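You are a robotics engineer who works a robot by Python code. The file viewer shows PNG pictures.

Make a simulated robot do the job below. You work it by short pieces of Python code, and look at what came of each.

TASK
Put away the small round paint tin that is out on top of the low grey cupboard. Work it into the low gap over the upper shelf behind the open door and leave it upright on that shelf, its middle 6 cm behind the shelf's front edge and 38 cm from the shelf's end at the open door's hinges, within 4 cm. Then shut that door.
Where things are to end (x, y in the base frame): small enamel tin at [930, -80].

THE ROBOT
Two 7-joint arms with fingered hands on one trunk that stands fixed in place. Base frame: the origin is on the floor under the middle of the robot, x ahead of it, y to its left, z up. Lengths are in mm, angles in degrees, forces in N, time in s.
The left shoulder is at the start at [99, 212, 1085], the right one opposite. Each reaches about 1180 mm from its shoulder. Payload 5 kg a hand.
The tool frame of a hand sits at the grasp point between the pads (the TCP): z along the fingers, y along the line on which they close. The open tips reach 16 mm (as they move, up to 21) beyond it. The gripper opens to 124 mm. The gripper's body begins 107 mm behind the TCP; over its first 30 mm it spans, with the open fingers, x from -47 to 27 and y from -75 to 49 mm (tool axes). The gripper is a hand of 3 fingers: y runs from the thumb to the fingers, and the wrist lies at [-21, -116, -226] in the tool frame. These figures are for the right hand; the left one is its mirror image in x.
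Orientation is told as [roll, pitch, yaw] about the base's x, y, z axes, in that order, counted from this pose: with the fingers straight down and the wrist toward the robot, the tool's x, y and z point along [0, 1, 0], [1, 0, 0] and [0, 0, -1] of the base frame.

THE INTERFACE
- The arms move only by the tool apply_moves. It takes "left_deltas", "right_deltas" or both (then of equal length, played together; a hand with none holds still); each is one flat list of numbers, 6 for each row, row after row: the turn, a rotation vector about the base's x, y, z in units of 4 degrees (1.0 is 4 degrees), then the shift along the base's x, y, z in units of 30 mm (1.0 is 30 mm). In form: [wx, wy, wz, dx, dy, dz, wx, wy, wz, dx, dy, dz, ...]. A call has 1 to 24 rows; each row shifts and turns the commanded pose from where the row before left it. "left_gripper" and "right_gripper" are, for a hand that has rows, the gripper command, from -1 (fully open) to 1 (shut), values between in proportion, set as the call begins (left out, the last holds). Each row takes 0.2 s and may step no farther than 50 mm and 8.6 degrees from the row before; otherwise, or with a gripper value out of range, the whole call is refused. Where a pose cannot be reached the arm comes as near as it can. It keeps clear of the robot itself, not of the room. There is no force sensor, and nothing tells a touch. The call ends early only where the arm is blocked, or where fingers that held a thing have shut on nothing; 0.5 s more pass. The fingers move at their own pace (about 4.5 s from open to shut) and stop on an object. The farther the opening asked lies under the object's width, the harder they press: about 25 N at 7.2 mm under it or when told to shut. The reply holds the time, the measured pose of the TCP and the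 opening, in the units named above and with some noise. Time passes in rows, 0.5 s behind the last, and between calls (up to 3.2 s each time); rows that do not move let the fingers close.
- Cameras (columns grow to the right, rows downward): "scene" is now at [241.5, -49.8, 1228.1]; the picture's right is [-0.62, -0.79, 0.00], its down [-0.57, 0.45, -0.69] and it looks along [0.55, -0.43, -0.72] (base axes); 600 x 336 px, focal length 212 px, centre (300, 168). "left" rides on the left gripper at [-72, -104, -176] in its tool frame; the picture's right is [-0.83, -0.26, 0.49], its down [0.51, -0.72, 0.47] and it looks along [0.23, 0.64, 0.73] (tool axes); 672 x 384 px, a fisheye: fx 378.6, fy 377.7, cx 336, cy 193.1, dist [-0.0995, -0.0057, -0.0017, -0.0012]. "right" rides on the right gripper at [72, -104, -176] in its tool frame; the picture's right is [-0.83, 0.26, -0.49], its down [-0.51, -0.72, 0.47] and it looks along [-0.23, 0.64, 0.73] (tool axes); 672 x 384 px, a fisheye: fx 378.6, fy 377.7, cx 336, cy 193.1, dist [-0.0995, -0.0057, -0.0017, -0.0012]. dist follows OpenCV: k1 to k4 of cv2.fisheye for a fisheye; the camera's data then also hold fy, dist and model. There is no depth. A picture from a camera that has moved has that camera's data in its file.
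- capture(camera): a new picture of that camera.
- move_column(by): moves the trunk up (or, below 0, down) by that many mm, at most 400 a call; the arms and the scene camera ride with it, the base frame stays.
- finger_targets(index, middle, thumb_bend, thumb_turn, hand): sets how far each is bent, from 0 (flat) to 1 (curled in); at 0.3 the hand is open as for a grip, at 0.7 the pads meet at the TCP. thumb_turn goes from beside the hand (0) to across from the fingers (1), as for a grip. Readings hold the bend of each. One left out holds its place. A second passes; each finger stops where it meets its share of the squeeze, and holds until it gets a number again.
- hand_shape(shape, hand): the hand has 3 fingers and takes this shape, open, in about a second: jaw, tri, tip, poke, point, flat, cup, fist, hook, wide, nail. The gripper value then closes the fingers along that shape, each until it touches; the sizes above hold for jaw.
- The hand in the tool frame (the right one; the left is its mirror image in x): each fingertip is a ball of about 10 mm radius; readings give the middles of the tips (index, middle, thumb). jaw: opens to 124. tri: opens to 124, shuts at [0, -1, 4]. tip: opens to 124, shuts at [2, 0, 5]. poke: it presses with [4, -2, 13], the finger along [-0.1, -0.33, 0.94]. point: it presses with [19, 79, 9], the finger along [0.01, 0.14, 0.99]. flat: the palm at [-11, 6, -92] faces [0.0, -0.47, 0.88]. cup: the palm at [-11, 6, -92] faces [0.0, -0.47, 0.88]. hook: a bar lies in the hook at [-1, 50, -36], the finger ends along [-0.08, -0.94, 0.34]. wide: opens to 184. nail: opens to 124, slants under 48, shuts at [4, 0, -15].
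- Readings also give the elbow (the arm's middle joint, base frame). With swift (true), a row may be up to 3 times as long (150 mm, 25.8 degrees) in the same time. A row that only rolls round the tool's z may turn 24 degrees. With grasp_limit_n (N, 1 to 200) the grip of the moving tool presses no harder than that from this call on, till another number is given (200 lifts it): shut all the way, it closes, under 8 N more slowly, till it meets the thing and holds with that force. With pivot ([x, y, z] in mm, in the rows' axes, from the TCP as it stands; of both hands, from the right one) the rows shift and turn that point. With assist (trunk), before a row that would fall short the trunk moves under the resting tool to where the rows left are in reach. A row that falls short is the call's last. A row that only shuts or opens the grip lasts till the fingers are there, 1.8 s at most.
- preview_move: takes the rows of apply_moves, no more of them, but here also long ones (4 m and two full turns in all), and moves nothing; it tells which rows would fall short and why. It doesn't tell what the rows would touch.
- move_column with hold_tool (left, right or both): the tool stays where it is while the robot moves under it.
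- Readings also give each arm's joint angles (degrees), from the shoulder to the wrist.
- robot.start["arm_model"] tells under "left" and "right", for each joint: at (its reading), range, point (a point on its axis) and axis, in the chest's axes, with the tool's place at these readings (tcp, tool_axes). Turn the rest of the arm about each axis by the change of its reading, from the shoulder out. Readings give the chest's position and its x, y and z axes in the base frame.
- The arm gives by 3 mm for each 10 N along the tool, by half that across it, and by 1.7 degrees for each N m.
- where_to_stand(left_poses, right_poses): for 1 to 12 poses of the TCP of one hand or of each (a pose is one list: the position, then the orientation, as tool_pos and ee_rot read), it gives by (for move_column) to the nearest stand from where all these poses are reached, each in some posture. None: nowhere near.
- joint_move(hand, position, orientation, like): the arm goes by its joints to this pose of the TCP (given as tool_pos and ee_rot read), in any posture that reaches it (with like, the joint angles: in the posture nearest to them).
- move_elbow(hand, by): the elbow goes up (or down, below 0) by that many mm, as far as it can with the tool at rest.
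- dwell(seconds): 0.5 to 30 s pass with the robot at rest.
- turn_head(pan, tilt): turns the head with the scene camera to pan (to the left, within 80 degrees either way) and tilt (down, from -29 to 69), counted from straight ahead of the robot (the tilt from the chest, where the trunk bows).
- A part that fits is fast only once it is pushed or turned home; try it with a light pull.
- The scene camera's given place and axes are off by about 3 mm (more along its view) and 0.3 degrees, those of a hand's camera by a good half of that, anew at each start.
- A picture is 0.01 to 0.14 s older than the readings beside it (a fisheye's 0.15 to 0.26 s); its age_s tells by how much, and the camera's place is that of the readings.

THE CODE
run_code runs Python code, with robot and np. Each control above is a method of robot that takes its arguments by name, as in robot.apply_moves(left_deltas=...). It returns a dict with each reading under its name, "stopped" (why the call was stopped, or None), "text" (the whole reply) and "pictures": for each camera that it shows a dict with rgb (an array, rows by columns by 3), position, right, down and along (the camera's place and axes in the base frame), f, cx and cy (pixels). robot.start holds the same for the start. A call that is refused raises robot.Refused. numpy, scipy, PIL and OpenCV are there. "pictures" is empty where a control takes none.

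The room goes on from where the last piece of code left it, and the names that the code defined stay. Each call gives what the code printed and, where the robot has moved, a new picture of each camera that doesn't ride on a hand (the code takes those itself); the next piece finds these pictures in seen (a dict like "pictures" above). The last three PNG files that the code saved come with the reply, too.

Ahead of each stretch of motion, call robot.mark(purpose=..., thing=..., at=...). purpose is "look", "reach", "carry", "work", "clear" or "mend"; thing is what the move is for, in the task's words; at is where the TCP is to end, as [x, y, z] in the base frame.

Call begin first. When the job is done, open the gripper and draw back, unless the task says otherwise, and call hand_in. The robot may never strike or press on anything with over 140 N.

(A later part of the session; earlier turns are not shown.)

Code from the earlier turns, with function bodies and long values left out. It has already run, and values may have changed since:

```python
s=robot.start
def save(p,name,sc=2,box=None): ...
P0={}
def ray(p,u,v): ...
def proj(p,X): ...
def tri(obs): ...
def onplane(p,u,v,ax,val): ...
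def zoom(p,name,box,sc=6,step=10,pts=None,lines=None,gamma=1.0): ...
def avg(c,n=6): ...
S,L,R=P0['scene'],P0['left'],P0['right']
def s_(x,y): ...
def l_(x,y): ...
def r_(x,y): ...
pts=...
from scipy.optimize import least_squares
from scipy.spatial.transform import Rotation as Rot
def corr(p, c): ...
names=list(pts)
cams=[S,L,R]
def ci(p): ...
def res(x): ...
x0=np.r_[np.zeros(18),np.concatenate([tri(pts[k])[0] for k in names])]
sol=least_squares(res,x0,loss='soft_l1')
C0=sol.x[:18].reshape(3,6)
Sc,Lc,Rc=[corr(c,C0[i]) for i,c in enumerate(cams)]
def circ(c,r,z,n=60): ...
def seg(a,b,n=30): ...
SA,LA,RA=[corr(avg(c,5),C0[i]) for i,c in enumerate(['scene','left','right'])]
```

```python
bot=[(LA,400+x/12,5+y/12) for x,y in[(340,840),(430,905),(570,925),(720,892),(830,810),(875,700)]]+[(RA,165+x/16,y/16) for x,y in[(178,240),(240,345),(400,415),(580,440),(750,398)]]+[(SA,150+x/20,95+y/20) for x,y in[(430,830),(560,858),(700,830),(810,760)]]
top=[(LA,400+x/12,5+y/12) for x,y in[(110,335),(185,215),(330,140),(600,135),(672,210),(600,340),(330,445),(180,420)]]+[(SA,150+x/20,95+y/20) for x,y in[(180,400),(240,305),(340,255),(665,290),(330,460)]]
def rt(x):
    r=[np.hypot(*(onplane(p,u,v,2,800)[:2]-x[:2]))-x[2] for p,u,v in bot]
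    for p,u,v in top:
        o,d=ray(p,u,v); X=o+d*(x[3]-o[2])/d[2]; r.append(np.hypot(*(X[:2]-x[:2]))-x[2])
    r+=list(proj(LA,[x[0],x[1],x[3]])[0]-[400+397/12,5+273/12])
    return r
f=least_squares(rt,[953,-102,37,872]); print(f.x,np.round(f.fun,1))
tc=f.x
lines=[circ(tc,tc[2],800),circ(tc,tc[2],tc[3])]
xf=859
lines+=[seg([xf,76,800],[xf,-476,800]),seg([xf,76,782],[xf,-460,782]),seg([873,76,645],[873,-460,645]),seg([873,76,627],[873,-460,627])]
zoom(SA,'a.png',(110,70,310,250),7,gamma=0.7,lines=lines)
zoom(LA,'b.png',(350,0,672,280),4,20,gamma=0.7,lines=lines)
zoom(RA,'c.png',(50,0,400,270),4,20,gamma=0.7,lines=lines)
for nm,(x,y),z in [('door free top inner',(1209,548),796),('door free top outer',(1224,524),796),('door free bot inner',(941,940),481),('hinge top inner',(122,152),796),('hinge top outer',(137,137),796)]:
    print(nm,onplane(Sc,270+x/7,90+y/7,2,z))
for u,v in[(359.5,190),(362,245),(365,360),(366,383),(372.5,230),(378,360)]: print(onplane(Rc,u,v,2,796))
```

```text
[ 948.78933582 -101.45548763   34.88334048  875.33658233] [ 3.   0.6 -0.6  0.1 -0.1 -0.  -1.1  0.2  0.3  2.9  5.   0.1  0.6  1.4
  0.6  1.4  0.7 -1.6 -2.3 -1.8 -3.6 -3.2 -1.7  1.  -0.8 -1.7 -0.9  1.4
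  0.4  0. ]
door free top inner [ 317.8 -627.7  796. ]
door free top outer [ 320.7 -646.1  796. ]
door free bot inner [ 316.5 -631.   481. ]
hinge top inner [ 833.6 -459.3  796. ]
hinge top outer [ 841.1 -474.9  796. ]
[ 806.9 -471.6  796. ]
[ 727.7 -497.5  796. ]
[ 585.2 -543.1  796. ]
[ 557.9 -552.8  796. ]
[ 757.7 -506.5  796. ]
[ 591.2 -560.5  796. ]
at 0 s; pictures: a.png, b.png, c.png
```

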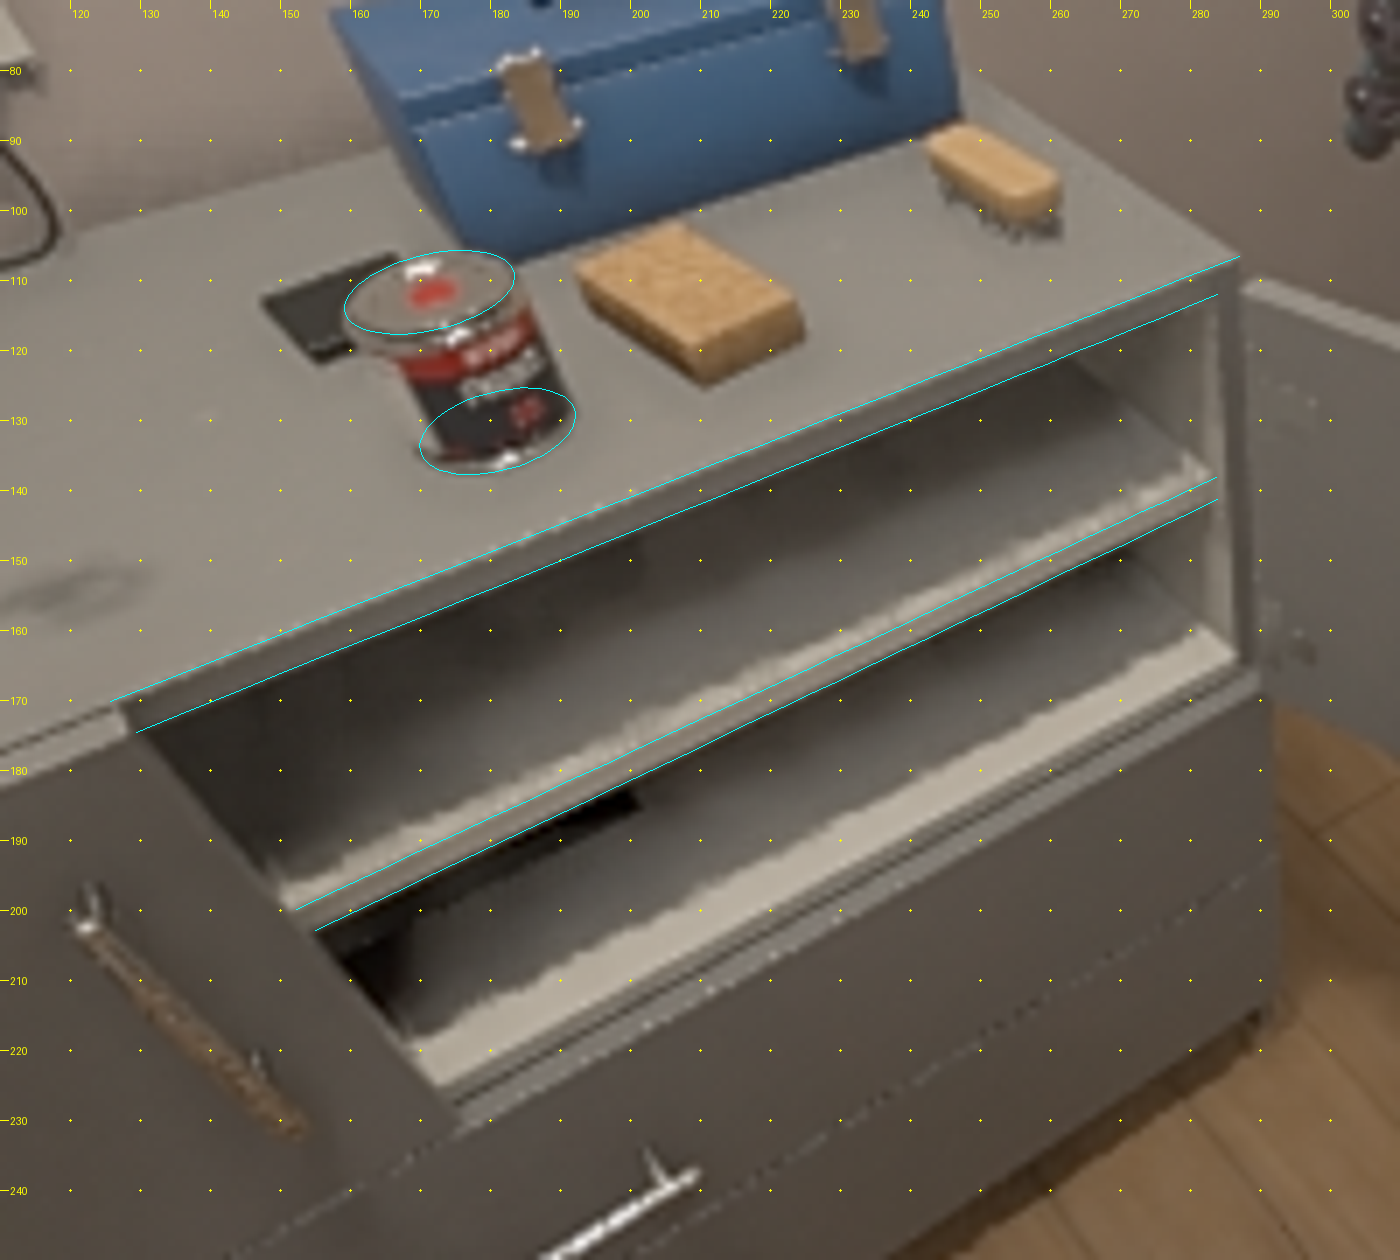

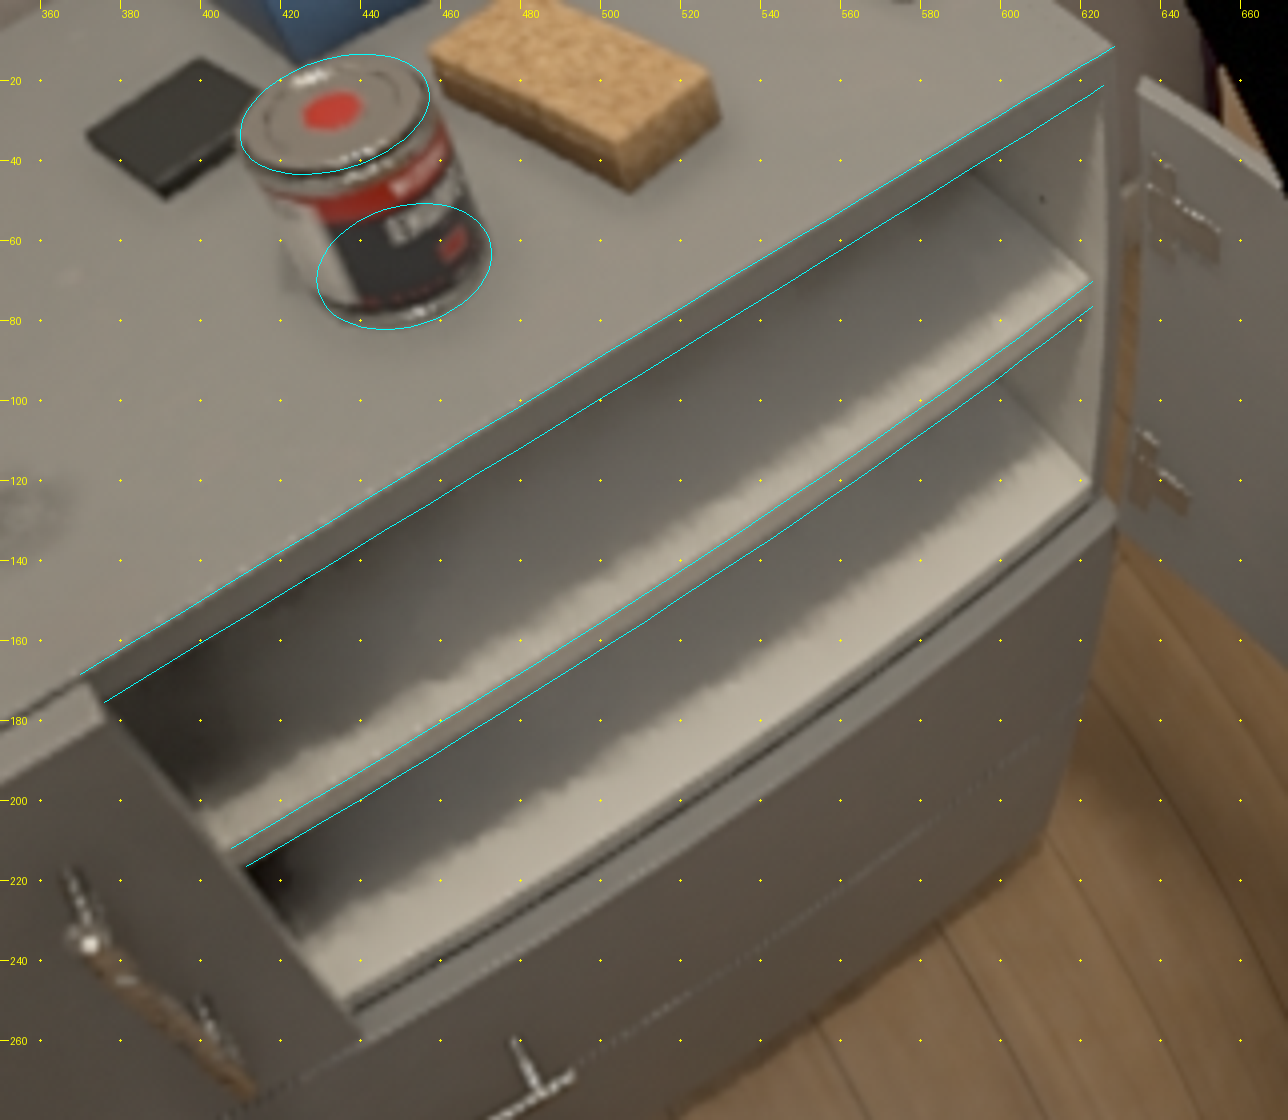

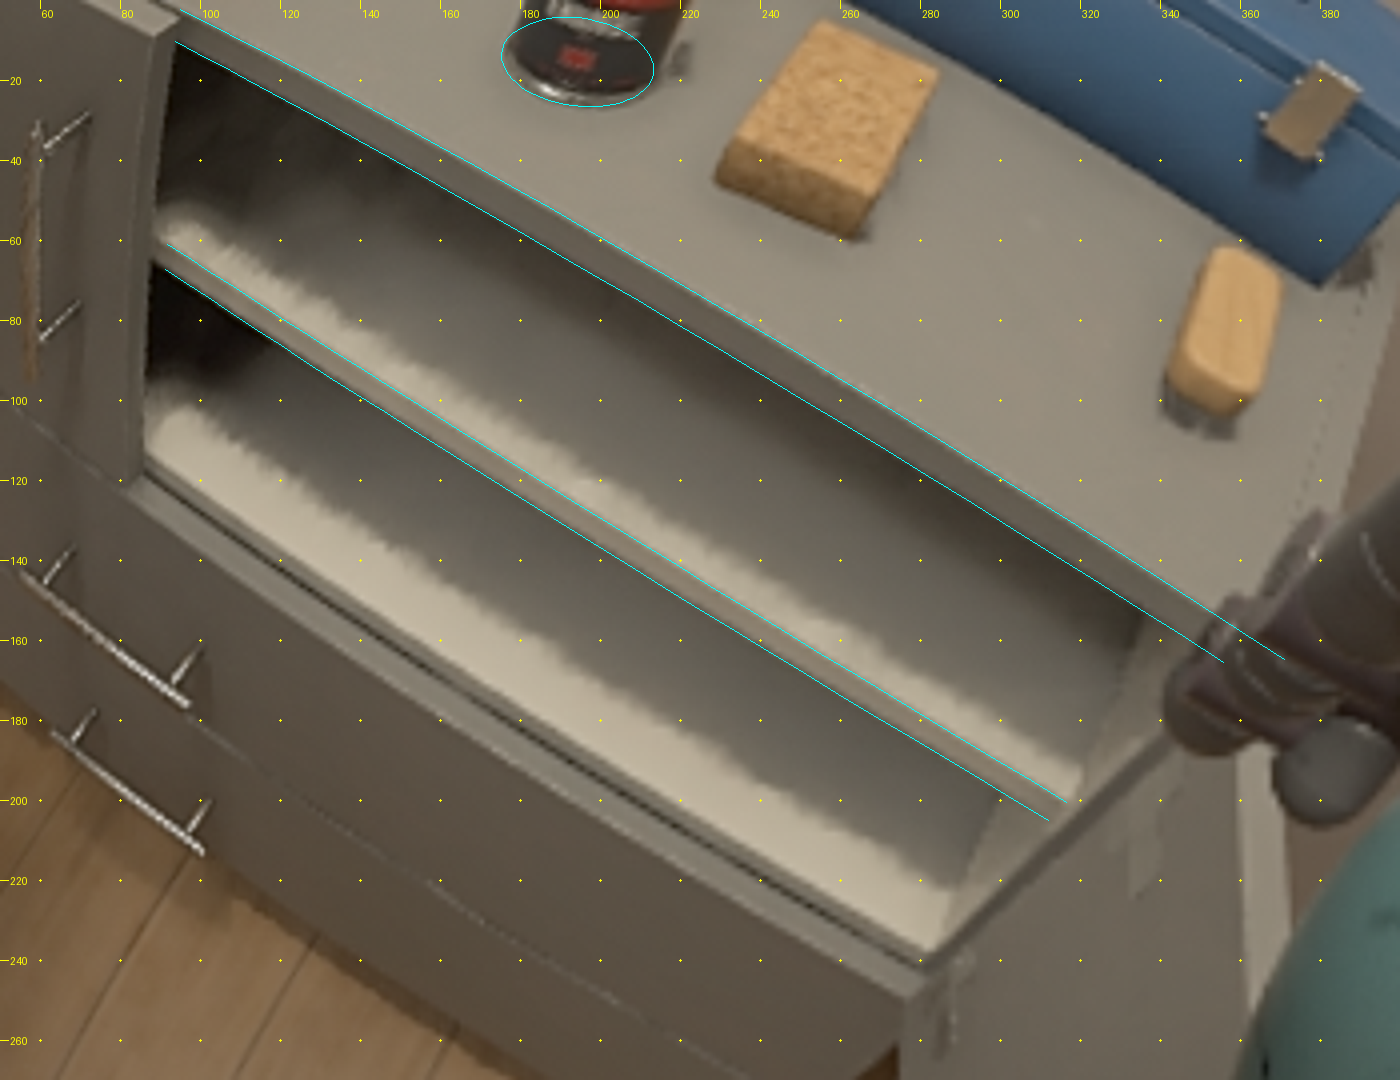

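```python
R0=np.array([[0,1,0],[1,0,0],[0,0,-1]],float).T
def Rof(rpy): return Rot.from_euler('xyz',rpy,degrees=True).as_matrix()@R0
def rpy(M): return Rot.from_matrix(M@R0.T).as_euler('xyz',degrees=True)
def sideL(yaw,pitch):
    a,b=np.radians([yaw,pitch]); z=np.array([np.cos(b)*np.cos(a),np.cos(b)*np.sin(a),-np.sin(b)]); y=np.array([-np.sin(a),np.cos(a),0]); return np.c_[np.cross(y,z),y,z]
def rows(poses):
    out=[]
    for (p0,M0),(p1,M1) in zip(poses[:-1],poses[1:]):
        out+=list(np.degrees(Rot.from_matrix(M1@M0.T).as_rotvec())/4)+list((np.array(p1)-p0)/30)
    return [float(v) for v in out]
def ease(n,k=0.25):
    t=(np.arange(n)+.5)/n; v=np.minimum(1,np.minimum(t,1-t)/k); v=np.sin(v*np.pi/2); return np.r_[0,np.cumsum(v)/v.sum()]
def slerp(M0,M1,s): return Rot.from_rotvec(s*Rot.from_matrix(M1@M0.T).as_rotvec()).as_matrix()@M0
from scipy.special import comb
def bez(ctrl,M0,M1,n):
    ctrl=np.array(ctrl,float); m=len(ctrl)-1; t=np.linspace(0,1,400)
    B=sum(comb(m,i)*((1-t)**(m-i)*t**i)[:,None]*ctrl[i] for i in range(m+1))
    L=np.r_[0,np.cumsum(np.linalg.norm(np.diff(B,axis=0),axis=1))]; L=L/max(L[-1],1e-9)
    return [(np.array([np.interp(s,L,B[:,k]) for k in range(3)]),slerp(M0,M1,s)) for s in ease(n)]
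cmd={'left':(np.array(s['left_tool_pos']),Rof(s['left_ee_rot'])),'right':(np.array(s['right_tool_pos']),Rof(s['right_ee_rot']))}
print('microwave corner',onplane(Sc,95,164,2,810),onplane(Sc,87,112,2,810),'chest',onplane(Sc,422,231,2,0))
MG=sideL(-25,12); print(rpy(MG))
tin=np.array([950,-101,845.]); G=tin-4*MG[:,2]; G[2]=845
PG=G-95*MG[:,2]
PL=G+[-18,21,-154]
way=[cmd['left'],(PG,MG),(G,MG),(G+[0,0,25],MG),(G+[-190,20,25],MG),(PL+[-170,0,15],MG),(PL+[0,0,15],MG),(PL,MG)]
print(robot.preview_move(left_deltas=rows(way))['text'])
print(robot.where_to_stand(left_poses=[[*map(float,p),*map(float,rpy(M))] for p,M in way[1:]])['text'])
```

```text
microwave corner [925.  136.3 810. ] [1269.3  133.9  810. ] chest [  270.6 -1049.8     0. ]
[-78.   0.  65.]
every row is in reach
left fingertips at the last pose, as now bent (base frame): [[964.0, -17.0, 698.0], [961.0, -14.0, 674.0], [900.0, -145.0, 690.0]]
by: 0.0
at 0 s; pictures: scene
```

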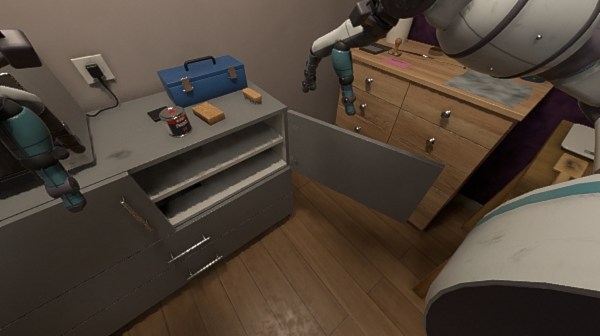

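```python
def go(hand,poses,grip=None,**kw):
    poses=[cmd[hand]]+list(poses[1:])
    r=None
    for i in range(0,len(poses)-1,24):
        ch=poses[i:i+25]
        a={hand+'_deltas':rows(ch)}
        if grip is not None: a[hand+'_gripper']=grip
        r=robot.apply_moves(**a,**kw)
        cmd[hand]=ch[-1]
        print({k:v for k,v in r.items() if k.startswith(hand) or k in('stopped','t','chest position')})
        print('cmd',ch[-1][0].round(1),rpy(ch[-1][1]).round(1))
        if r['stopped']: print(r['text']); break
    return r
p0,M0=cmd['left']
path=bez([p0,PG-90*MG[:,2]+[0,0,15],PG],M0,MG,17)
print(robot.preview_move(left_deltas=rows(path))['text'])
robot.mark(purpose='reach',thing='small round paint tin',at=[float(v) for v in G])
r=go('left',path,grip=-0.75)
L1=avg('left',3);R1=avg('right',3);S1=avg('scene',3)
tl=[circ(tc,tc[2],800),circ(tc,tc[2],tc[3])]
zoom(corr(L1,C0[1]),'a.png',(0,0,672,384),2,40,gamma=0.7,lines=lines)
zoom(corr(R1,C0[2]),'b.png',(0,0,672,384),2,40,gamma=0.7,lines=lines)
```

```text
every row is in reach
left fingertips at the last pose, as now bent (base frame): [[898.0, 2.0, 872.0], [894.0, 5.0, 847.0], [834.0, -126.0, 863.0]]
{'stopped': None, 't': 3.9, 'left_tool_pos': [862.4, -60.0, 864.4], 'left_ee_rot': [-77.9, -0.2, 64.9], 'left_grip_width': 109.7, 'left_shape': 'jaw', 'left_bend': [0.35, 0.35, 0.34, 0.98], 'left_fingertips': [[-7.9, 64.2, 5.5], [16.1, 64.2, 4.9], [0.2, -64.8, 4.3]], 'left_joint angles': [76.4, 14.2, -55.8, 105.7, -32.5, -83.6, 147.3], 'left_elbow': [419.3, 303.7, 737.3], "left joints allow a turn about the tool's z of": [360.0, -100.0], 'chest position': [83.4, -0.3, 1097.2]}
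cmd [862.2 -60.1 864.8] [-78.   0.  65.]
at 4 s; pictures: scene, a.png, b.png
```

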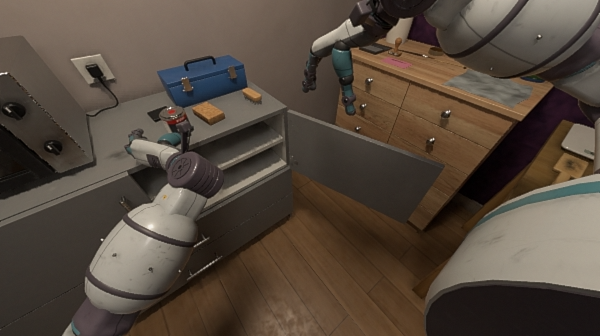

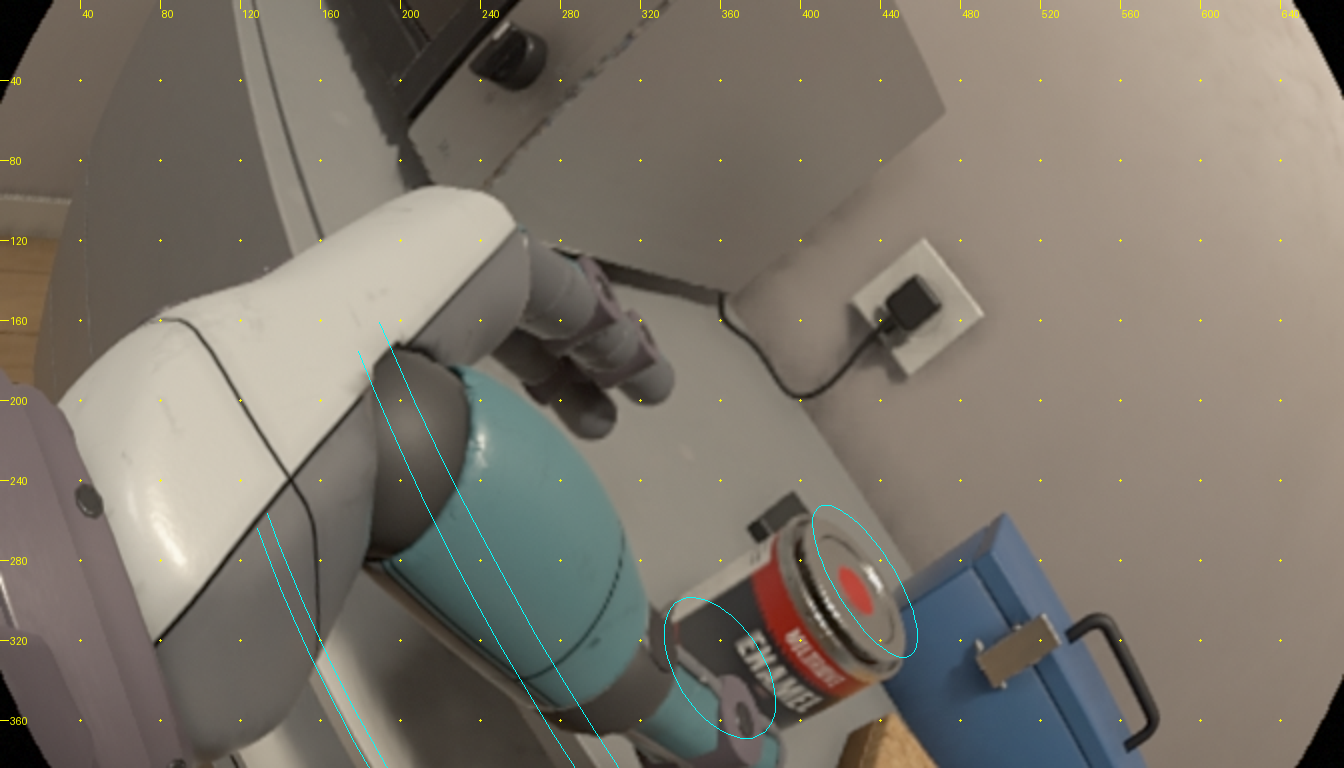

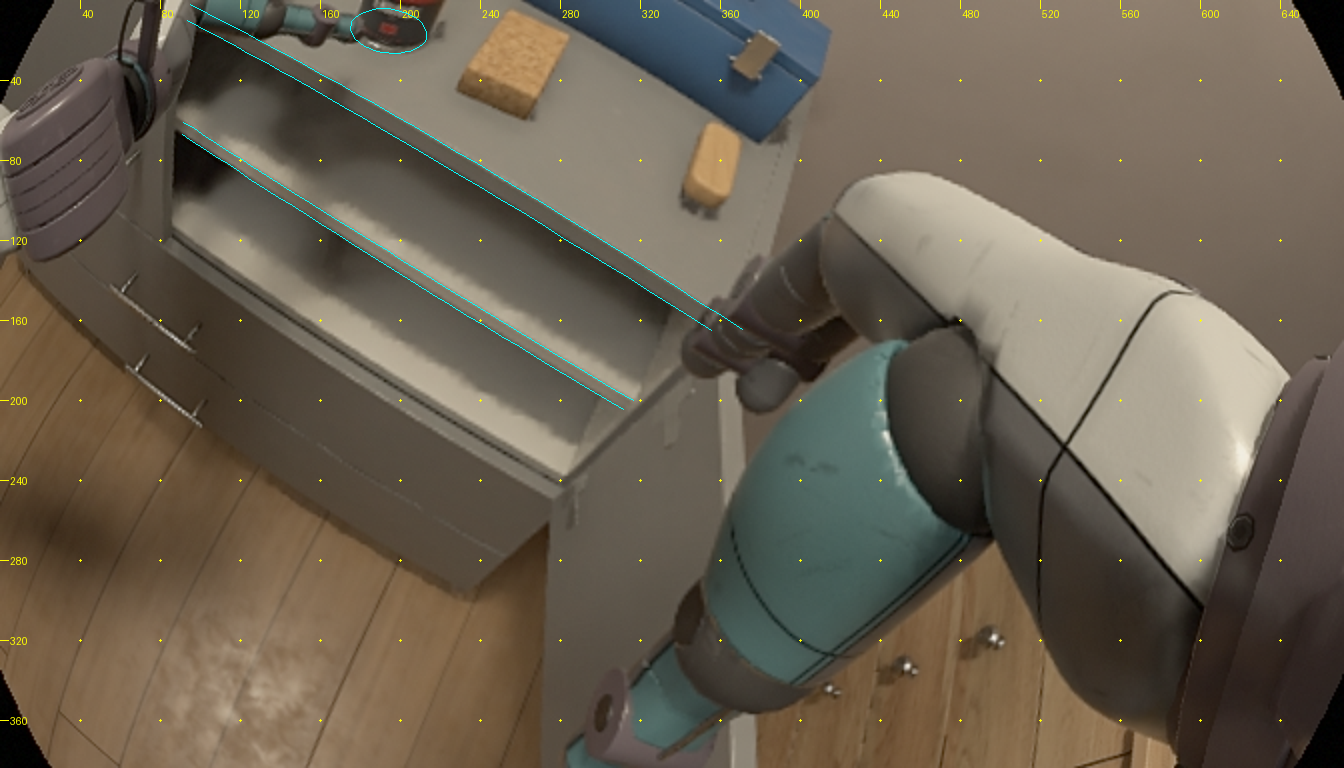

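```python
zoom(L1,'a.png',(320,220,560,384),6,10,gamma=0.8)
zoom(L1,'b.png',(340,0,520,210),5,10,gamma=0.9)
zoom(SA,'c.png',(60,45,200,130),10,10,gamma=0.8)
```

```text
at 4 s; pictures: a.png, b.png, c.png
```

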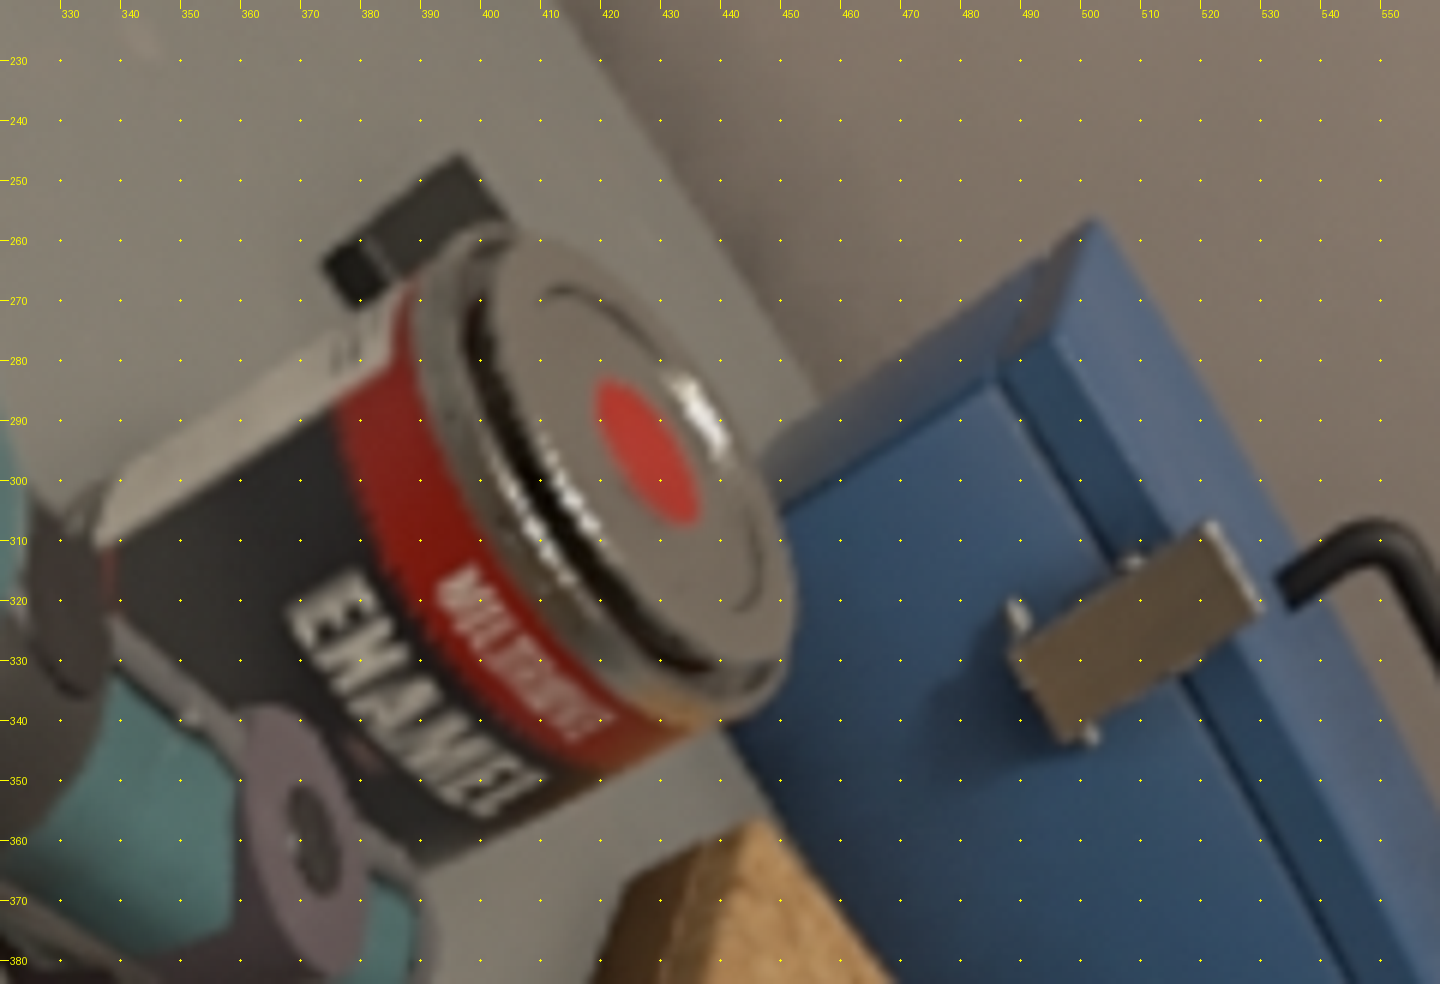

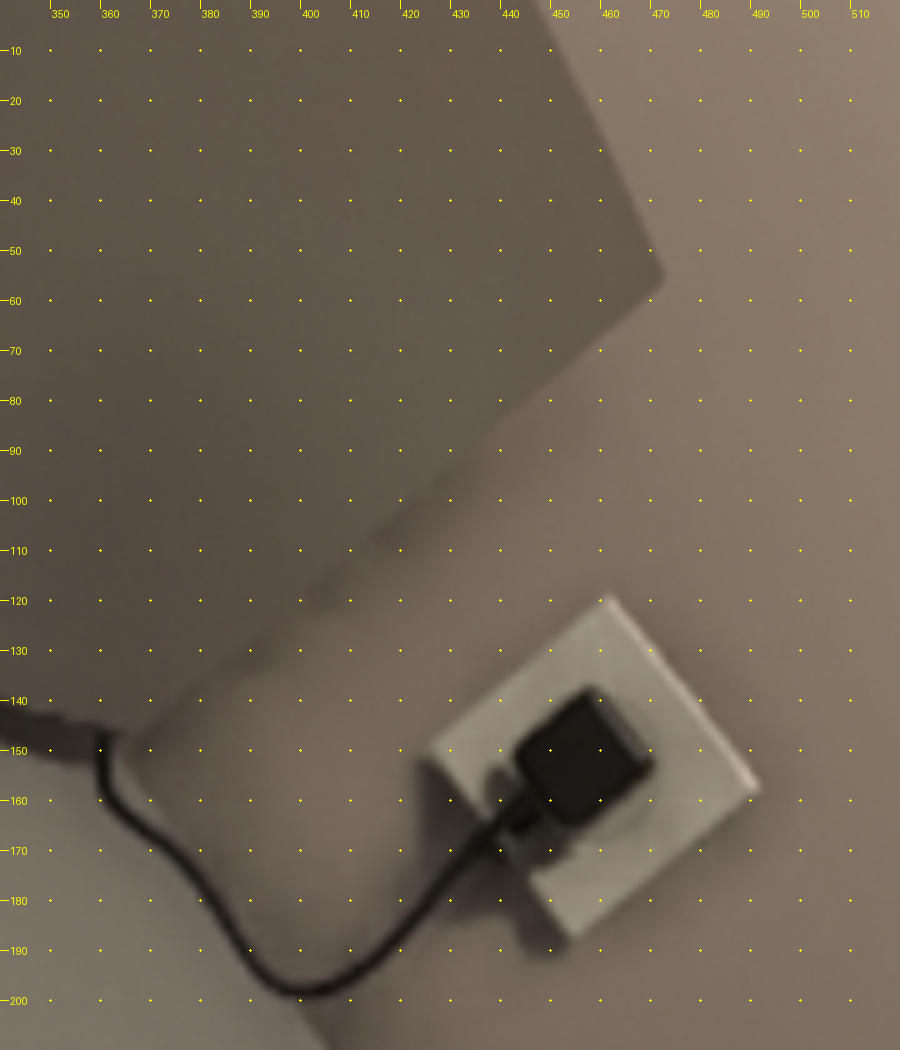

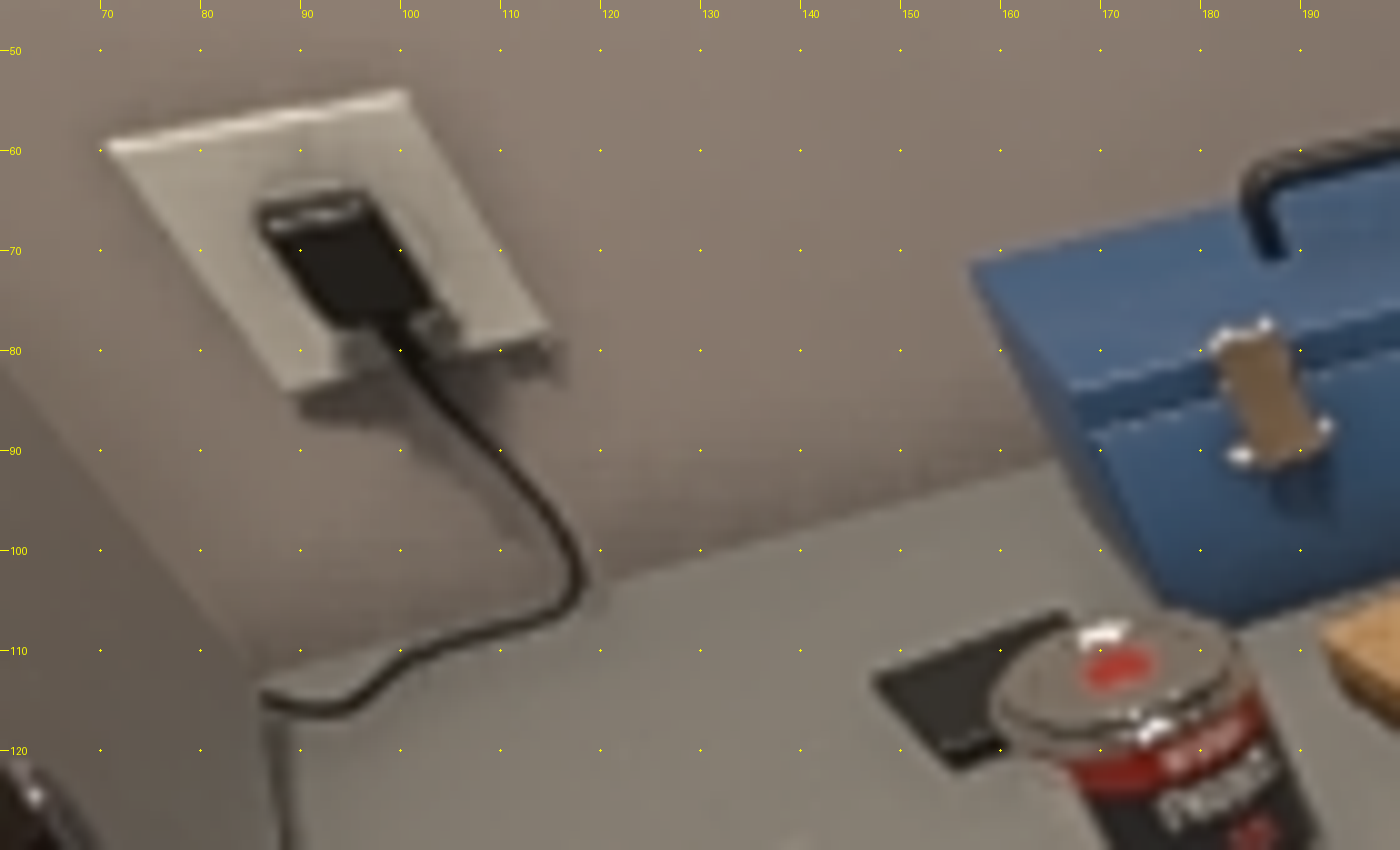

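```python
def a_(x,y): return (L1,320+x/6,220+y/6)
def b_(x,y): return (L1,340+x/5,y/5)
def c_(x,y): return (S,60+x/10,45+y/10)
pts['tin dot']=[c_(1117,667),(L,400+397/12,5+274/12),a_(647,451)]
pts['black corner']=[c_(870,680),l_(86,135),a_(461,151)]
pts['black near']=[c_(957,773),l_(165,201),a_(319,266)]
pts['cork tl back']=pts['cork tl back'][:3]+[a_(758,817)]
pts['tb top']=[c_(968,263),a_(1097,215)]
pts['tb lid']=[c_(1070,390),a_(1048,338)]
pts['tb body']=[c_(1093,436),a_(992,384)]
pts['sock tl']=[c_(103,142),b_(611,595)]
pts['sock tr']=[c_(406,90),b_(763,789)]
pts['sock bl']=[c_(287,395),b_(427,745)]
pts['sock br']=[c_(552,332),b_(573,939)]
cams=[S,L,R,L1]; cid=[0,1,2,1]
def res(x):
    n=len(cams); C=x[:18].reshape(3,6); E=x[18:18+6*n].reshape(n,6); X=x[18+6*n:].reshape(-1,3)
    cc=[corr(c,C[cid[i]]+E[i]) for i,c in enumerate(cams)]
    r=[]
    for j,k in enumerate(names):
        for p,u,v in pts[k]: r+=list((proj(cc[ci(p)],X[j])[0]-[u,v])/0.4)
    r+=list(C[0]/[.3,.3,.3,3,3,5])+list(C[1]/[.2,.2,.2,2,2,3])+list(C[2]/[.2,.2,.2,2,2,3])+list((E/[.1,.1,.1,.5,.5,.5]).ravel())
    P=dict(zip(names,X))
    for k in['cork bl','cork br','toolbox r','black near']: r.append((P[k][2]-P['top corner'][2])/1.5)
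    r+=list((P['ldoor top outer']-P['ldoor bot outer'])[:2]/1.)
    r.append(P['ldoor top outer'][2]-P['ldoor top inner'][2]); r.append(P['ldoor top outer'][2]-P['door top inner hinge'][2])
    r.append((P['ldoor bot outer'][2]-P['drawer corner'][2]-1)/2)
    r.append((P['sock tl'][2]-P['sock tr'][2])/1); r.append((P['sock bl'][2]-P['sock br'][2])/1)
    return np.array(r)
def BA():
    global names
    names=list(pts); n=len(cams)
    x0=np.r_[np.zeros(18+6*n),np.concatenate([tri(pts[k])[0] for k in names])]
    sol=least_squares(res,x0,loss='soft_l1',x_scale='jac',max_nfev=60); C=sol.x[:18].reshape(3,6); E=sol.x[18:18+6*n].reshape(n,6); print(C.round(2),E.round(2),sol.cost)
    for k,X in zip(names,sol.x[18+6*n:].reshape(-1,3)): print(k,X.round(1))
    return C,E
C1,E1=BA()
cc=[corr(c,C1[cid[i]]+E1[i]) for i,c in enumerate(cams)]
for x,y in [(100,490),(250,380),(395,290),(430,868),(600,785),(700,730),(490,220),(745,715)]:
    o,d=ray(cc[3],320+x/6,220+y/6); n=np.array([-d[1],d[0]]);n/=np.linalg.norm(n); print((x,y),(o[:2]-[952,-101])@n,n)
```

```text
[[ 0.13  0.13 -0.07  2.44  1.02  1.61]
 [-0.07 -0.1   0.06  0.81 -2.12  3.42]
 [-0.13 -0.01 -0.1  -1.05  1.7  -0.47]] [[ 0.01  0.01 -0.01  0.05  0.03  0.02]
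 [-0.02 -0.11 -0.01 -0.05 -0.04  0.09]
 [-0.03 -0.   -0.02 -0.06  0.08 -0.01]
 [ 0.    0.06  0.02  0.1  -0.05 -0.02]] 18.82131014311492
top corner [ 860.5 -477.2  796. ]
tin dot [ 952.8 -103.4  869.5]
tin label [ 918.9 -115.4  819.2]
cork bl [ 920.3 -194.   797. ]
cork br [ 932.  -254.1  796.9]
cork tl back [1028.1 -176.5  823. ]
shelf end top [ 876.3 -463.4  640.8]
bottom end [ 863.1 -464.3  487. ]
ldoor top outer [840.9  73.6 793.6]
ldoor top inner [856.6  74.5 793.6]
ldoor bot outer [839.4  73.3 475.9]
drawer corner [ 837.4 -464.4  476.4]
handle end [801.4 -11.8 374.2]
black corner [1124.1  -39.   808.2]
toolbox r [1105.8 -441.3  795.7]
door top inner hinge [ 834.3 -462.1  793.5]
black near [1063.4  -47.6  794.6]
tb top [1229.6 -137.6  899.3]
tb lid [1101.9 -139.7  895.1]
tb body [1087.2 -139.   884.1]
sock tl [1298.1   80.7  969.7]
sock tr [1295.7   -3.4  969.9]
sock bl [1289.2   79.2  887.1]
sock br [1293.4   -2.8  887.3]
(100, 490) 33.398681272444314 [-0.06323703  0.99799854]
(250, 380) 34.90794999901243 [-0.06876046  0.9976332 ]
(395, 290) 34.0643399948825 [-0.0656729  0.9978412]
(430, 868) -38.85845586840724 [0.19911817 0.97997549]
(600, 785) -39.22010106206591 [0.20042097 0.97970987]
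(700, 730) -39.0787560574019 [0.19991179 0.9798139 ]
(490, 220) 34.53486926187869 [-0.06739494  0.99772638]
(745, 715) -40.30050291292963 [0.2043124  0.97890574]
at 4 s; pictures: none, as the robot has not moved
```

```python
tin=np.array([952.5,-103.3,842.]); G=tin-3*MG[:,2]; G[2]=842
p0,_=cmd['left']
robot.mark(purpose='reach',thing='small round paint tin',at=[float(v) for v in G])
r=go('left',bez([p0,G-45*MG[:,2],G],MG,MG,7))
r=go('left',[cmd['left']]*3,grip=1.0)
L2=avg('left',3);R2=avg('right',3);S2=avg('scene',3)
tl=[circ(tin,36.5,797),circ(tin,36.5,868)]
zoom(corr(L2,C1[1]),'a.png',(0,0,672,384),2,40,gamma=0.7,lines=tl)
zoom(corr(R2,C1[2]),'b.png',(50,0,300,120),5,20,gamma=0.7,lines=tl)
zoom(corr(S2,C1[0]),'c.png',(120,80,260,190),8,20,gamma=0.7,lines=tl)
```

```text
{'stopped': None, 't': 5.7, 'left_tool_pos': [950.6, -101.4, 842.4], 'left_ee_rot': [-77.9, -0.2, 64.9], 'left_grip_width': 109.7, 'left_shape': 'jaw', 'left_bend': [0.35, 0.35, 0.34, 0.98], 'left_fingertips': [[-7.9, 64.2, 5.5], [16.1, 64.2, 4.9], [0.2, -64.8, 4.3]], 'left_joint angles': [81.7, 7.4, -56.1, 87.8, -32.8, -75.4, 151.9], 'left_elbow': [454.5, 243.2, 762.2], "left joints allow a turn about the tool's z of": [240.0, -100.0], 'chest position': [83.3, -0.4, 1097.7]}
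cmd [ 949.8 -102.1  842. ] [-78.   0.  65.]
{'stopped': None, 't': 8.3, 'left_tool_pos': [950.5, -101.6, 842.1], 'left_ee_rot': [-77.9, -0.2, 64.9], 'left_grip_width': 61.3, 'left_shape': 'jaw', 'left_bend': [0.53, 0.52, 0.49, 1.0], 'left_fingertips': [[-7.6, 36.6, 4.5], [16.2, 38.1, 4.9], [0.1, -47.2, 4.0]], 'left_joint angles': [81.6, 7.4, -56.1, 87.8, -32.8, -75.4, 151.8], 'left_elbow': [454.5, 243.2, 762.2], "left joints allow a turn about the tool's z of": [240.0, -100.0], 'chest position': [83.4, -0.4, 1097.7]}
cmd [ 949.8 -102.1  842. ] [-78.   0.  65.]
at 8 s; pictures: scene, a.png, b.png, c.png
```

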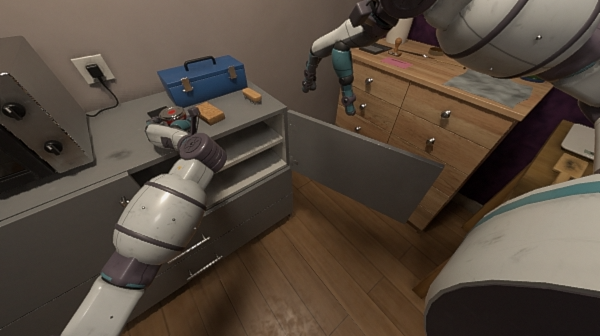

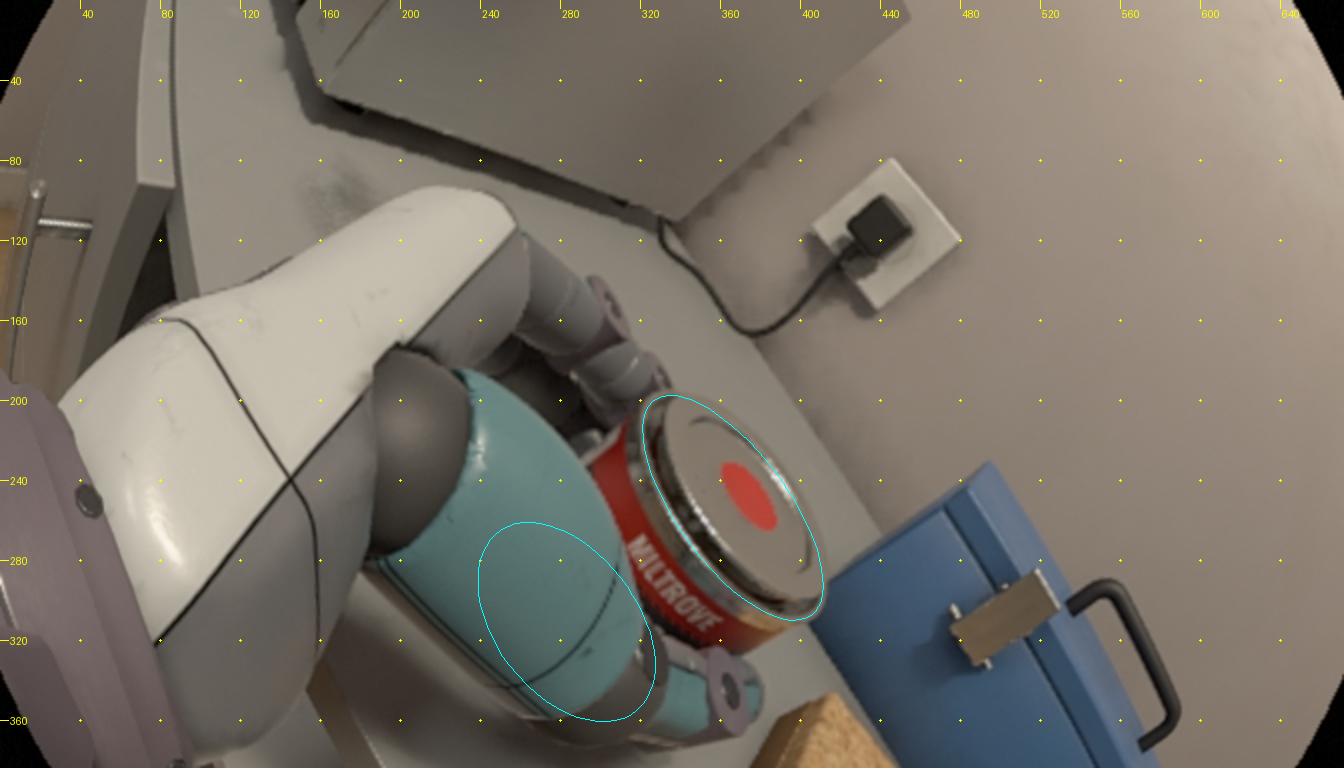

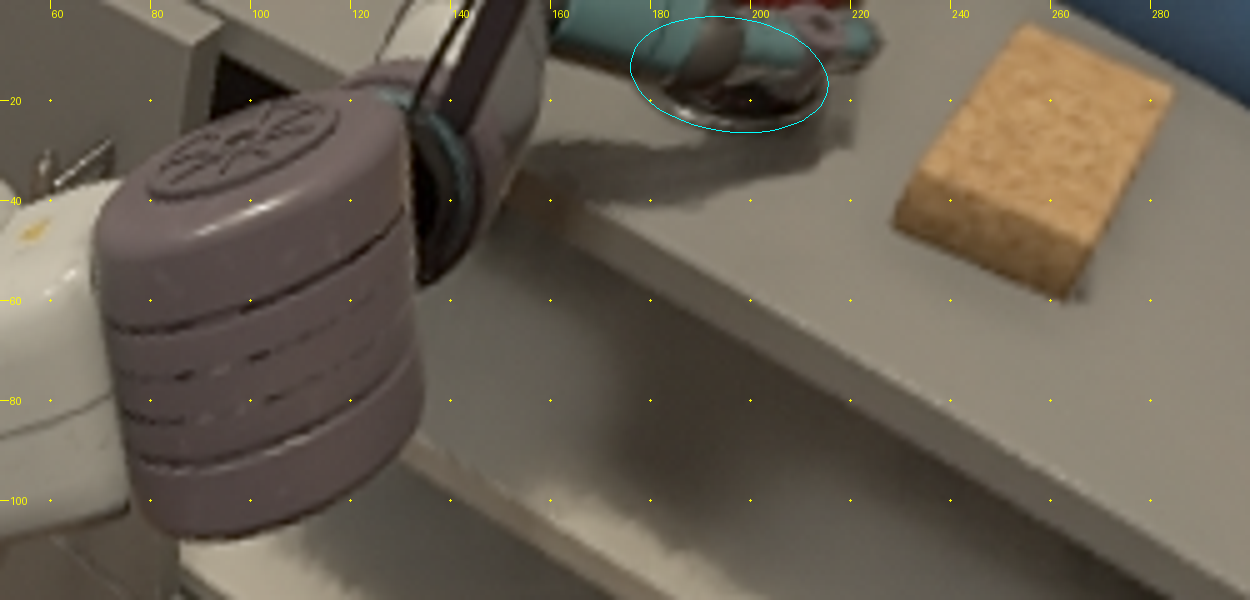

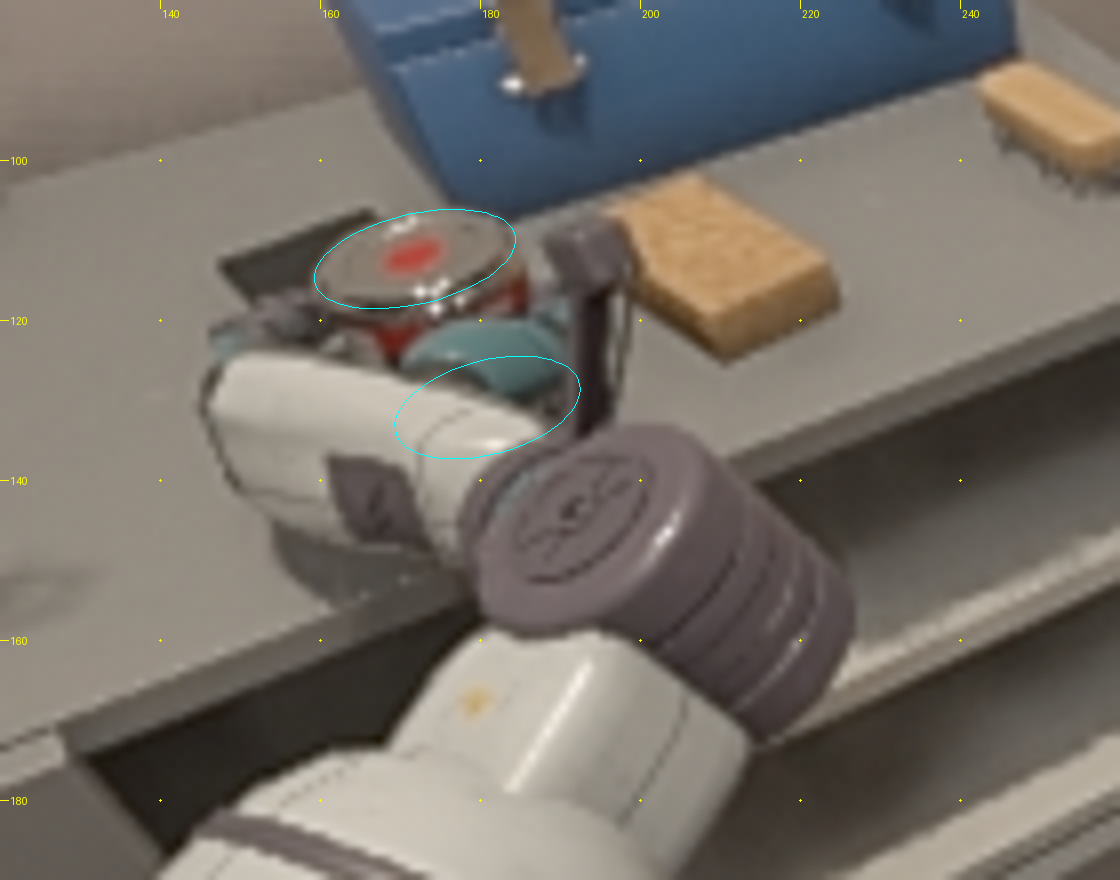

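```python
PL=G+[931-952.5,-81+103.3,-155]
robot.mark(purpose='carry',thing='small round paint tin',at=[float(v) for v in PL])
r=go('left',bez([G,G+[0,0,25],G+[-25,3,30]],MG,MG,5))
L3=avg('left',3);R3=avg('right',3);S3=avg('scene',3)
def dot(p,box):
    a=np.asarray(p['rgb'],float)[box[1]:box[3],box[0]:box[2]]; m=(a[...,0]>130)&(a[...,0]>2.2*a[...,1]); y,x=np.nonzero(m); return round(x.mean()+box[0]+.5,1),round(y.mean()+box[1]+.5,1),m.sum()
print(dot(L2,(345,215,410,275)),dot(L3,(345,215,410,275)))
zoom(corr(L3,C1[1]),'a.png',(0,0,672,384),2,40,gamma=0.7)
zoom(corr(R3,C1[2]),'b.png',(50,0,300,120),5,20,gamma=0.7)
```

```text
{'stopped': None, 't': 9.6, 'left_tool_pos': [924.1, -99.7, 870.7], 'left_ee_rot': [-77.9, -0.2, 64.9], 'left_grip_width': 59.8, 'left_shape': 'jaw', 'left_bend': [0.53, 0.52, 0.48, 1.0], 'left_fingertips': [[-7.6, 36.6, 4.5], [15.9, 36.8, 5.0], [0.1, -47.2, 4.0]], 'left_joint angles': [81.6, 8.5, -55.7, 93.7, -31.6, -79.4, 148.7], 'left_elbow': [451.3, 254.1, 758.9], "left joints allow a turn about the tool's z of": [360.0, -100.0], 'chest position': [83.8, -0.5, 1097.0]}
cmd [924.8 -99.1 872. ] [-78.   0.  65.]
(np.float64(374.6), np.float64(248.2), np.int64(505)) (np.float64(373.0), np.float64(249.1), np.int64(550))
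at 10 s; pictures: scene, a.png, b.png
```

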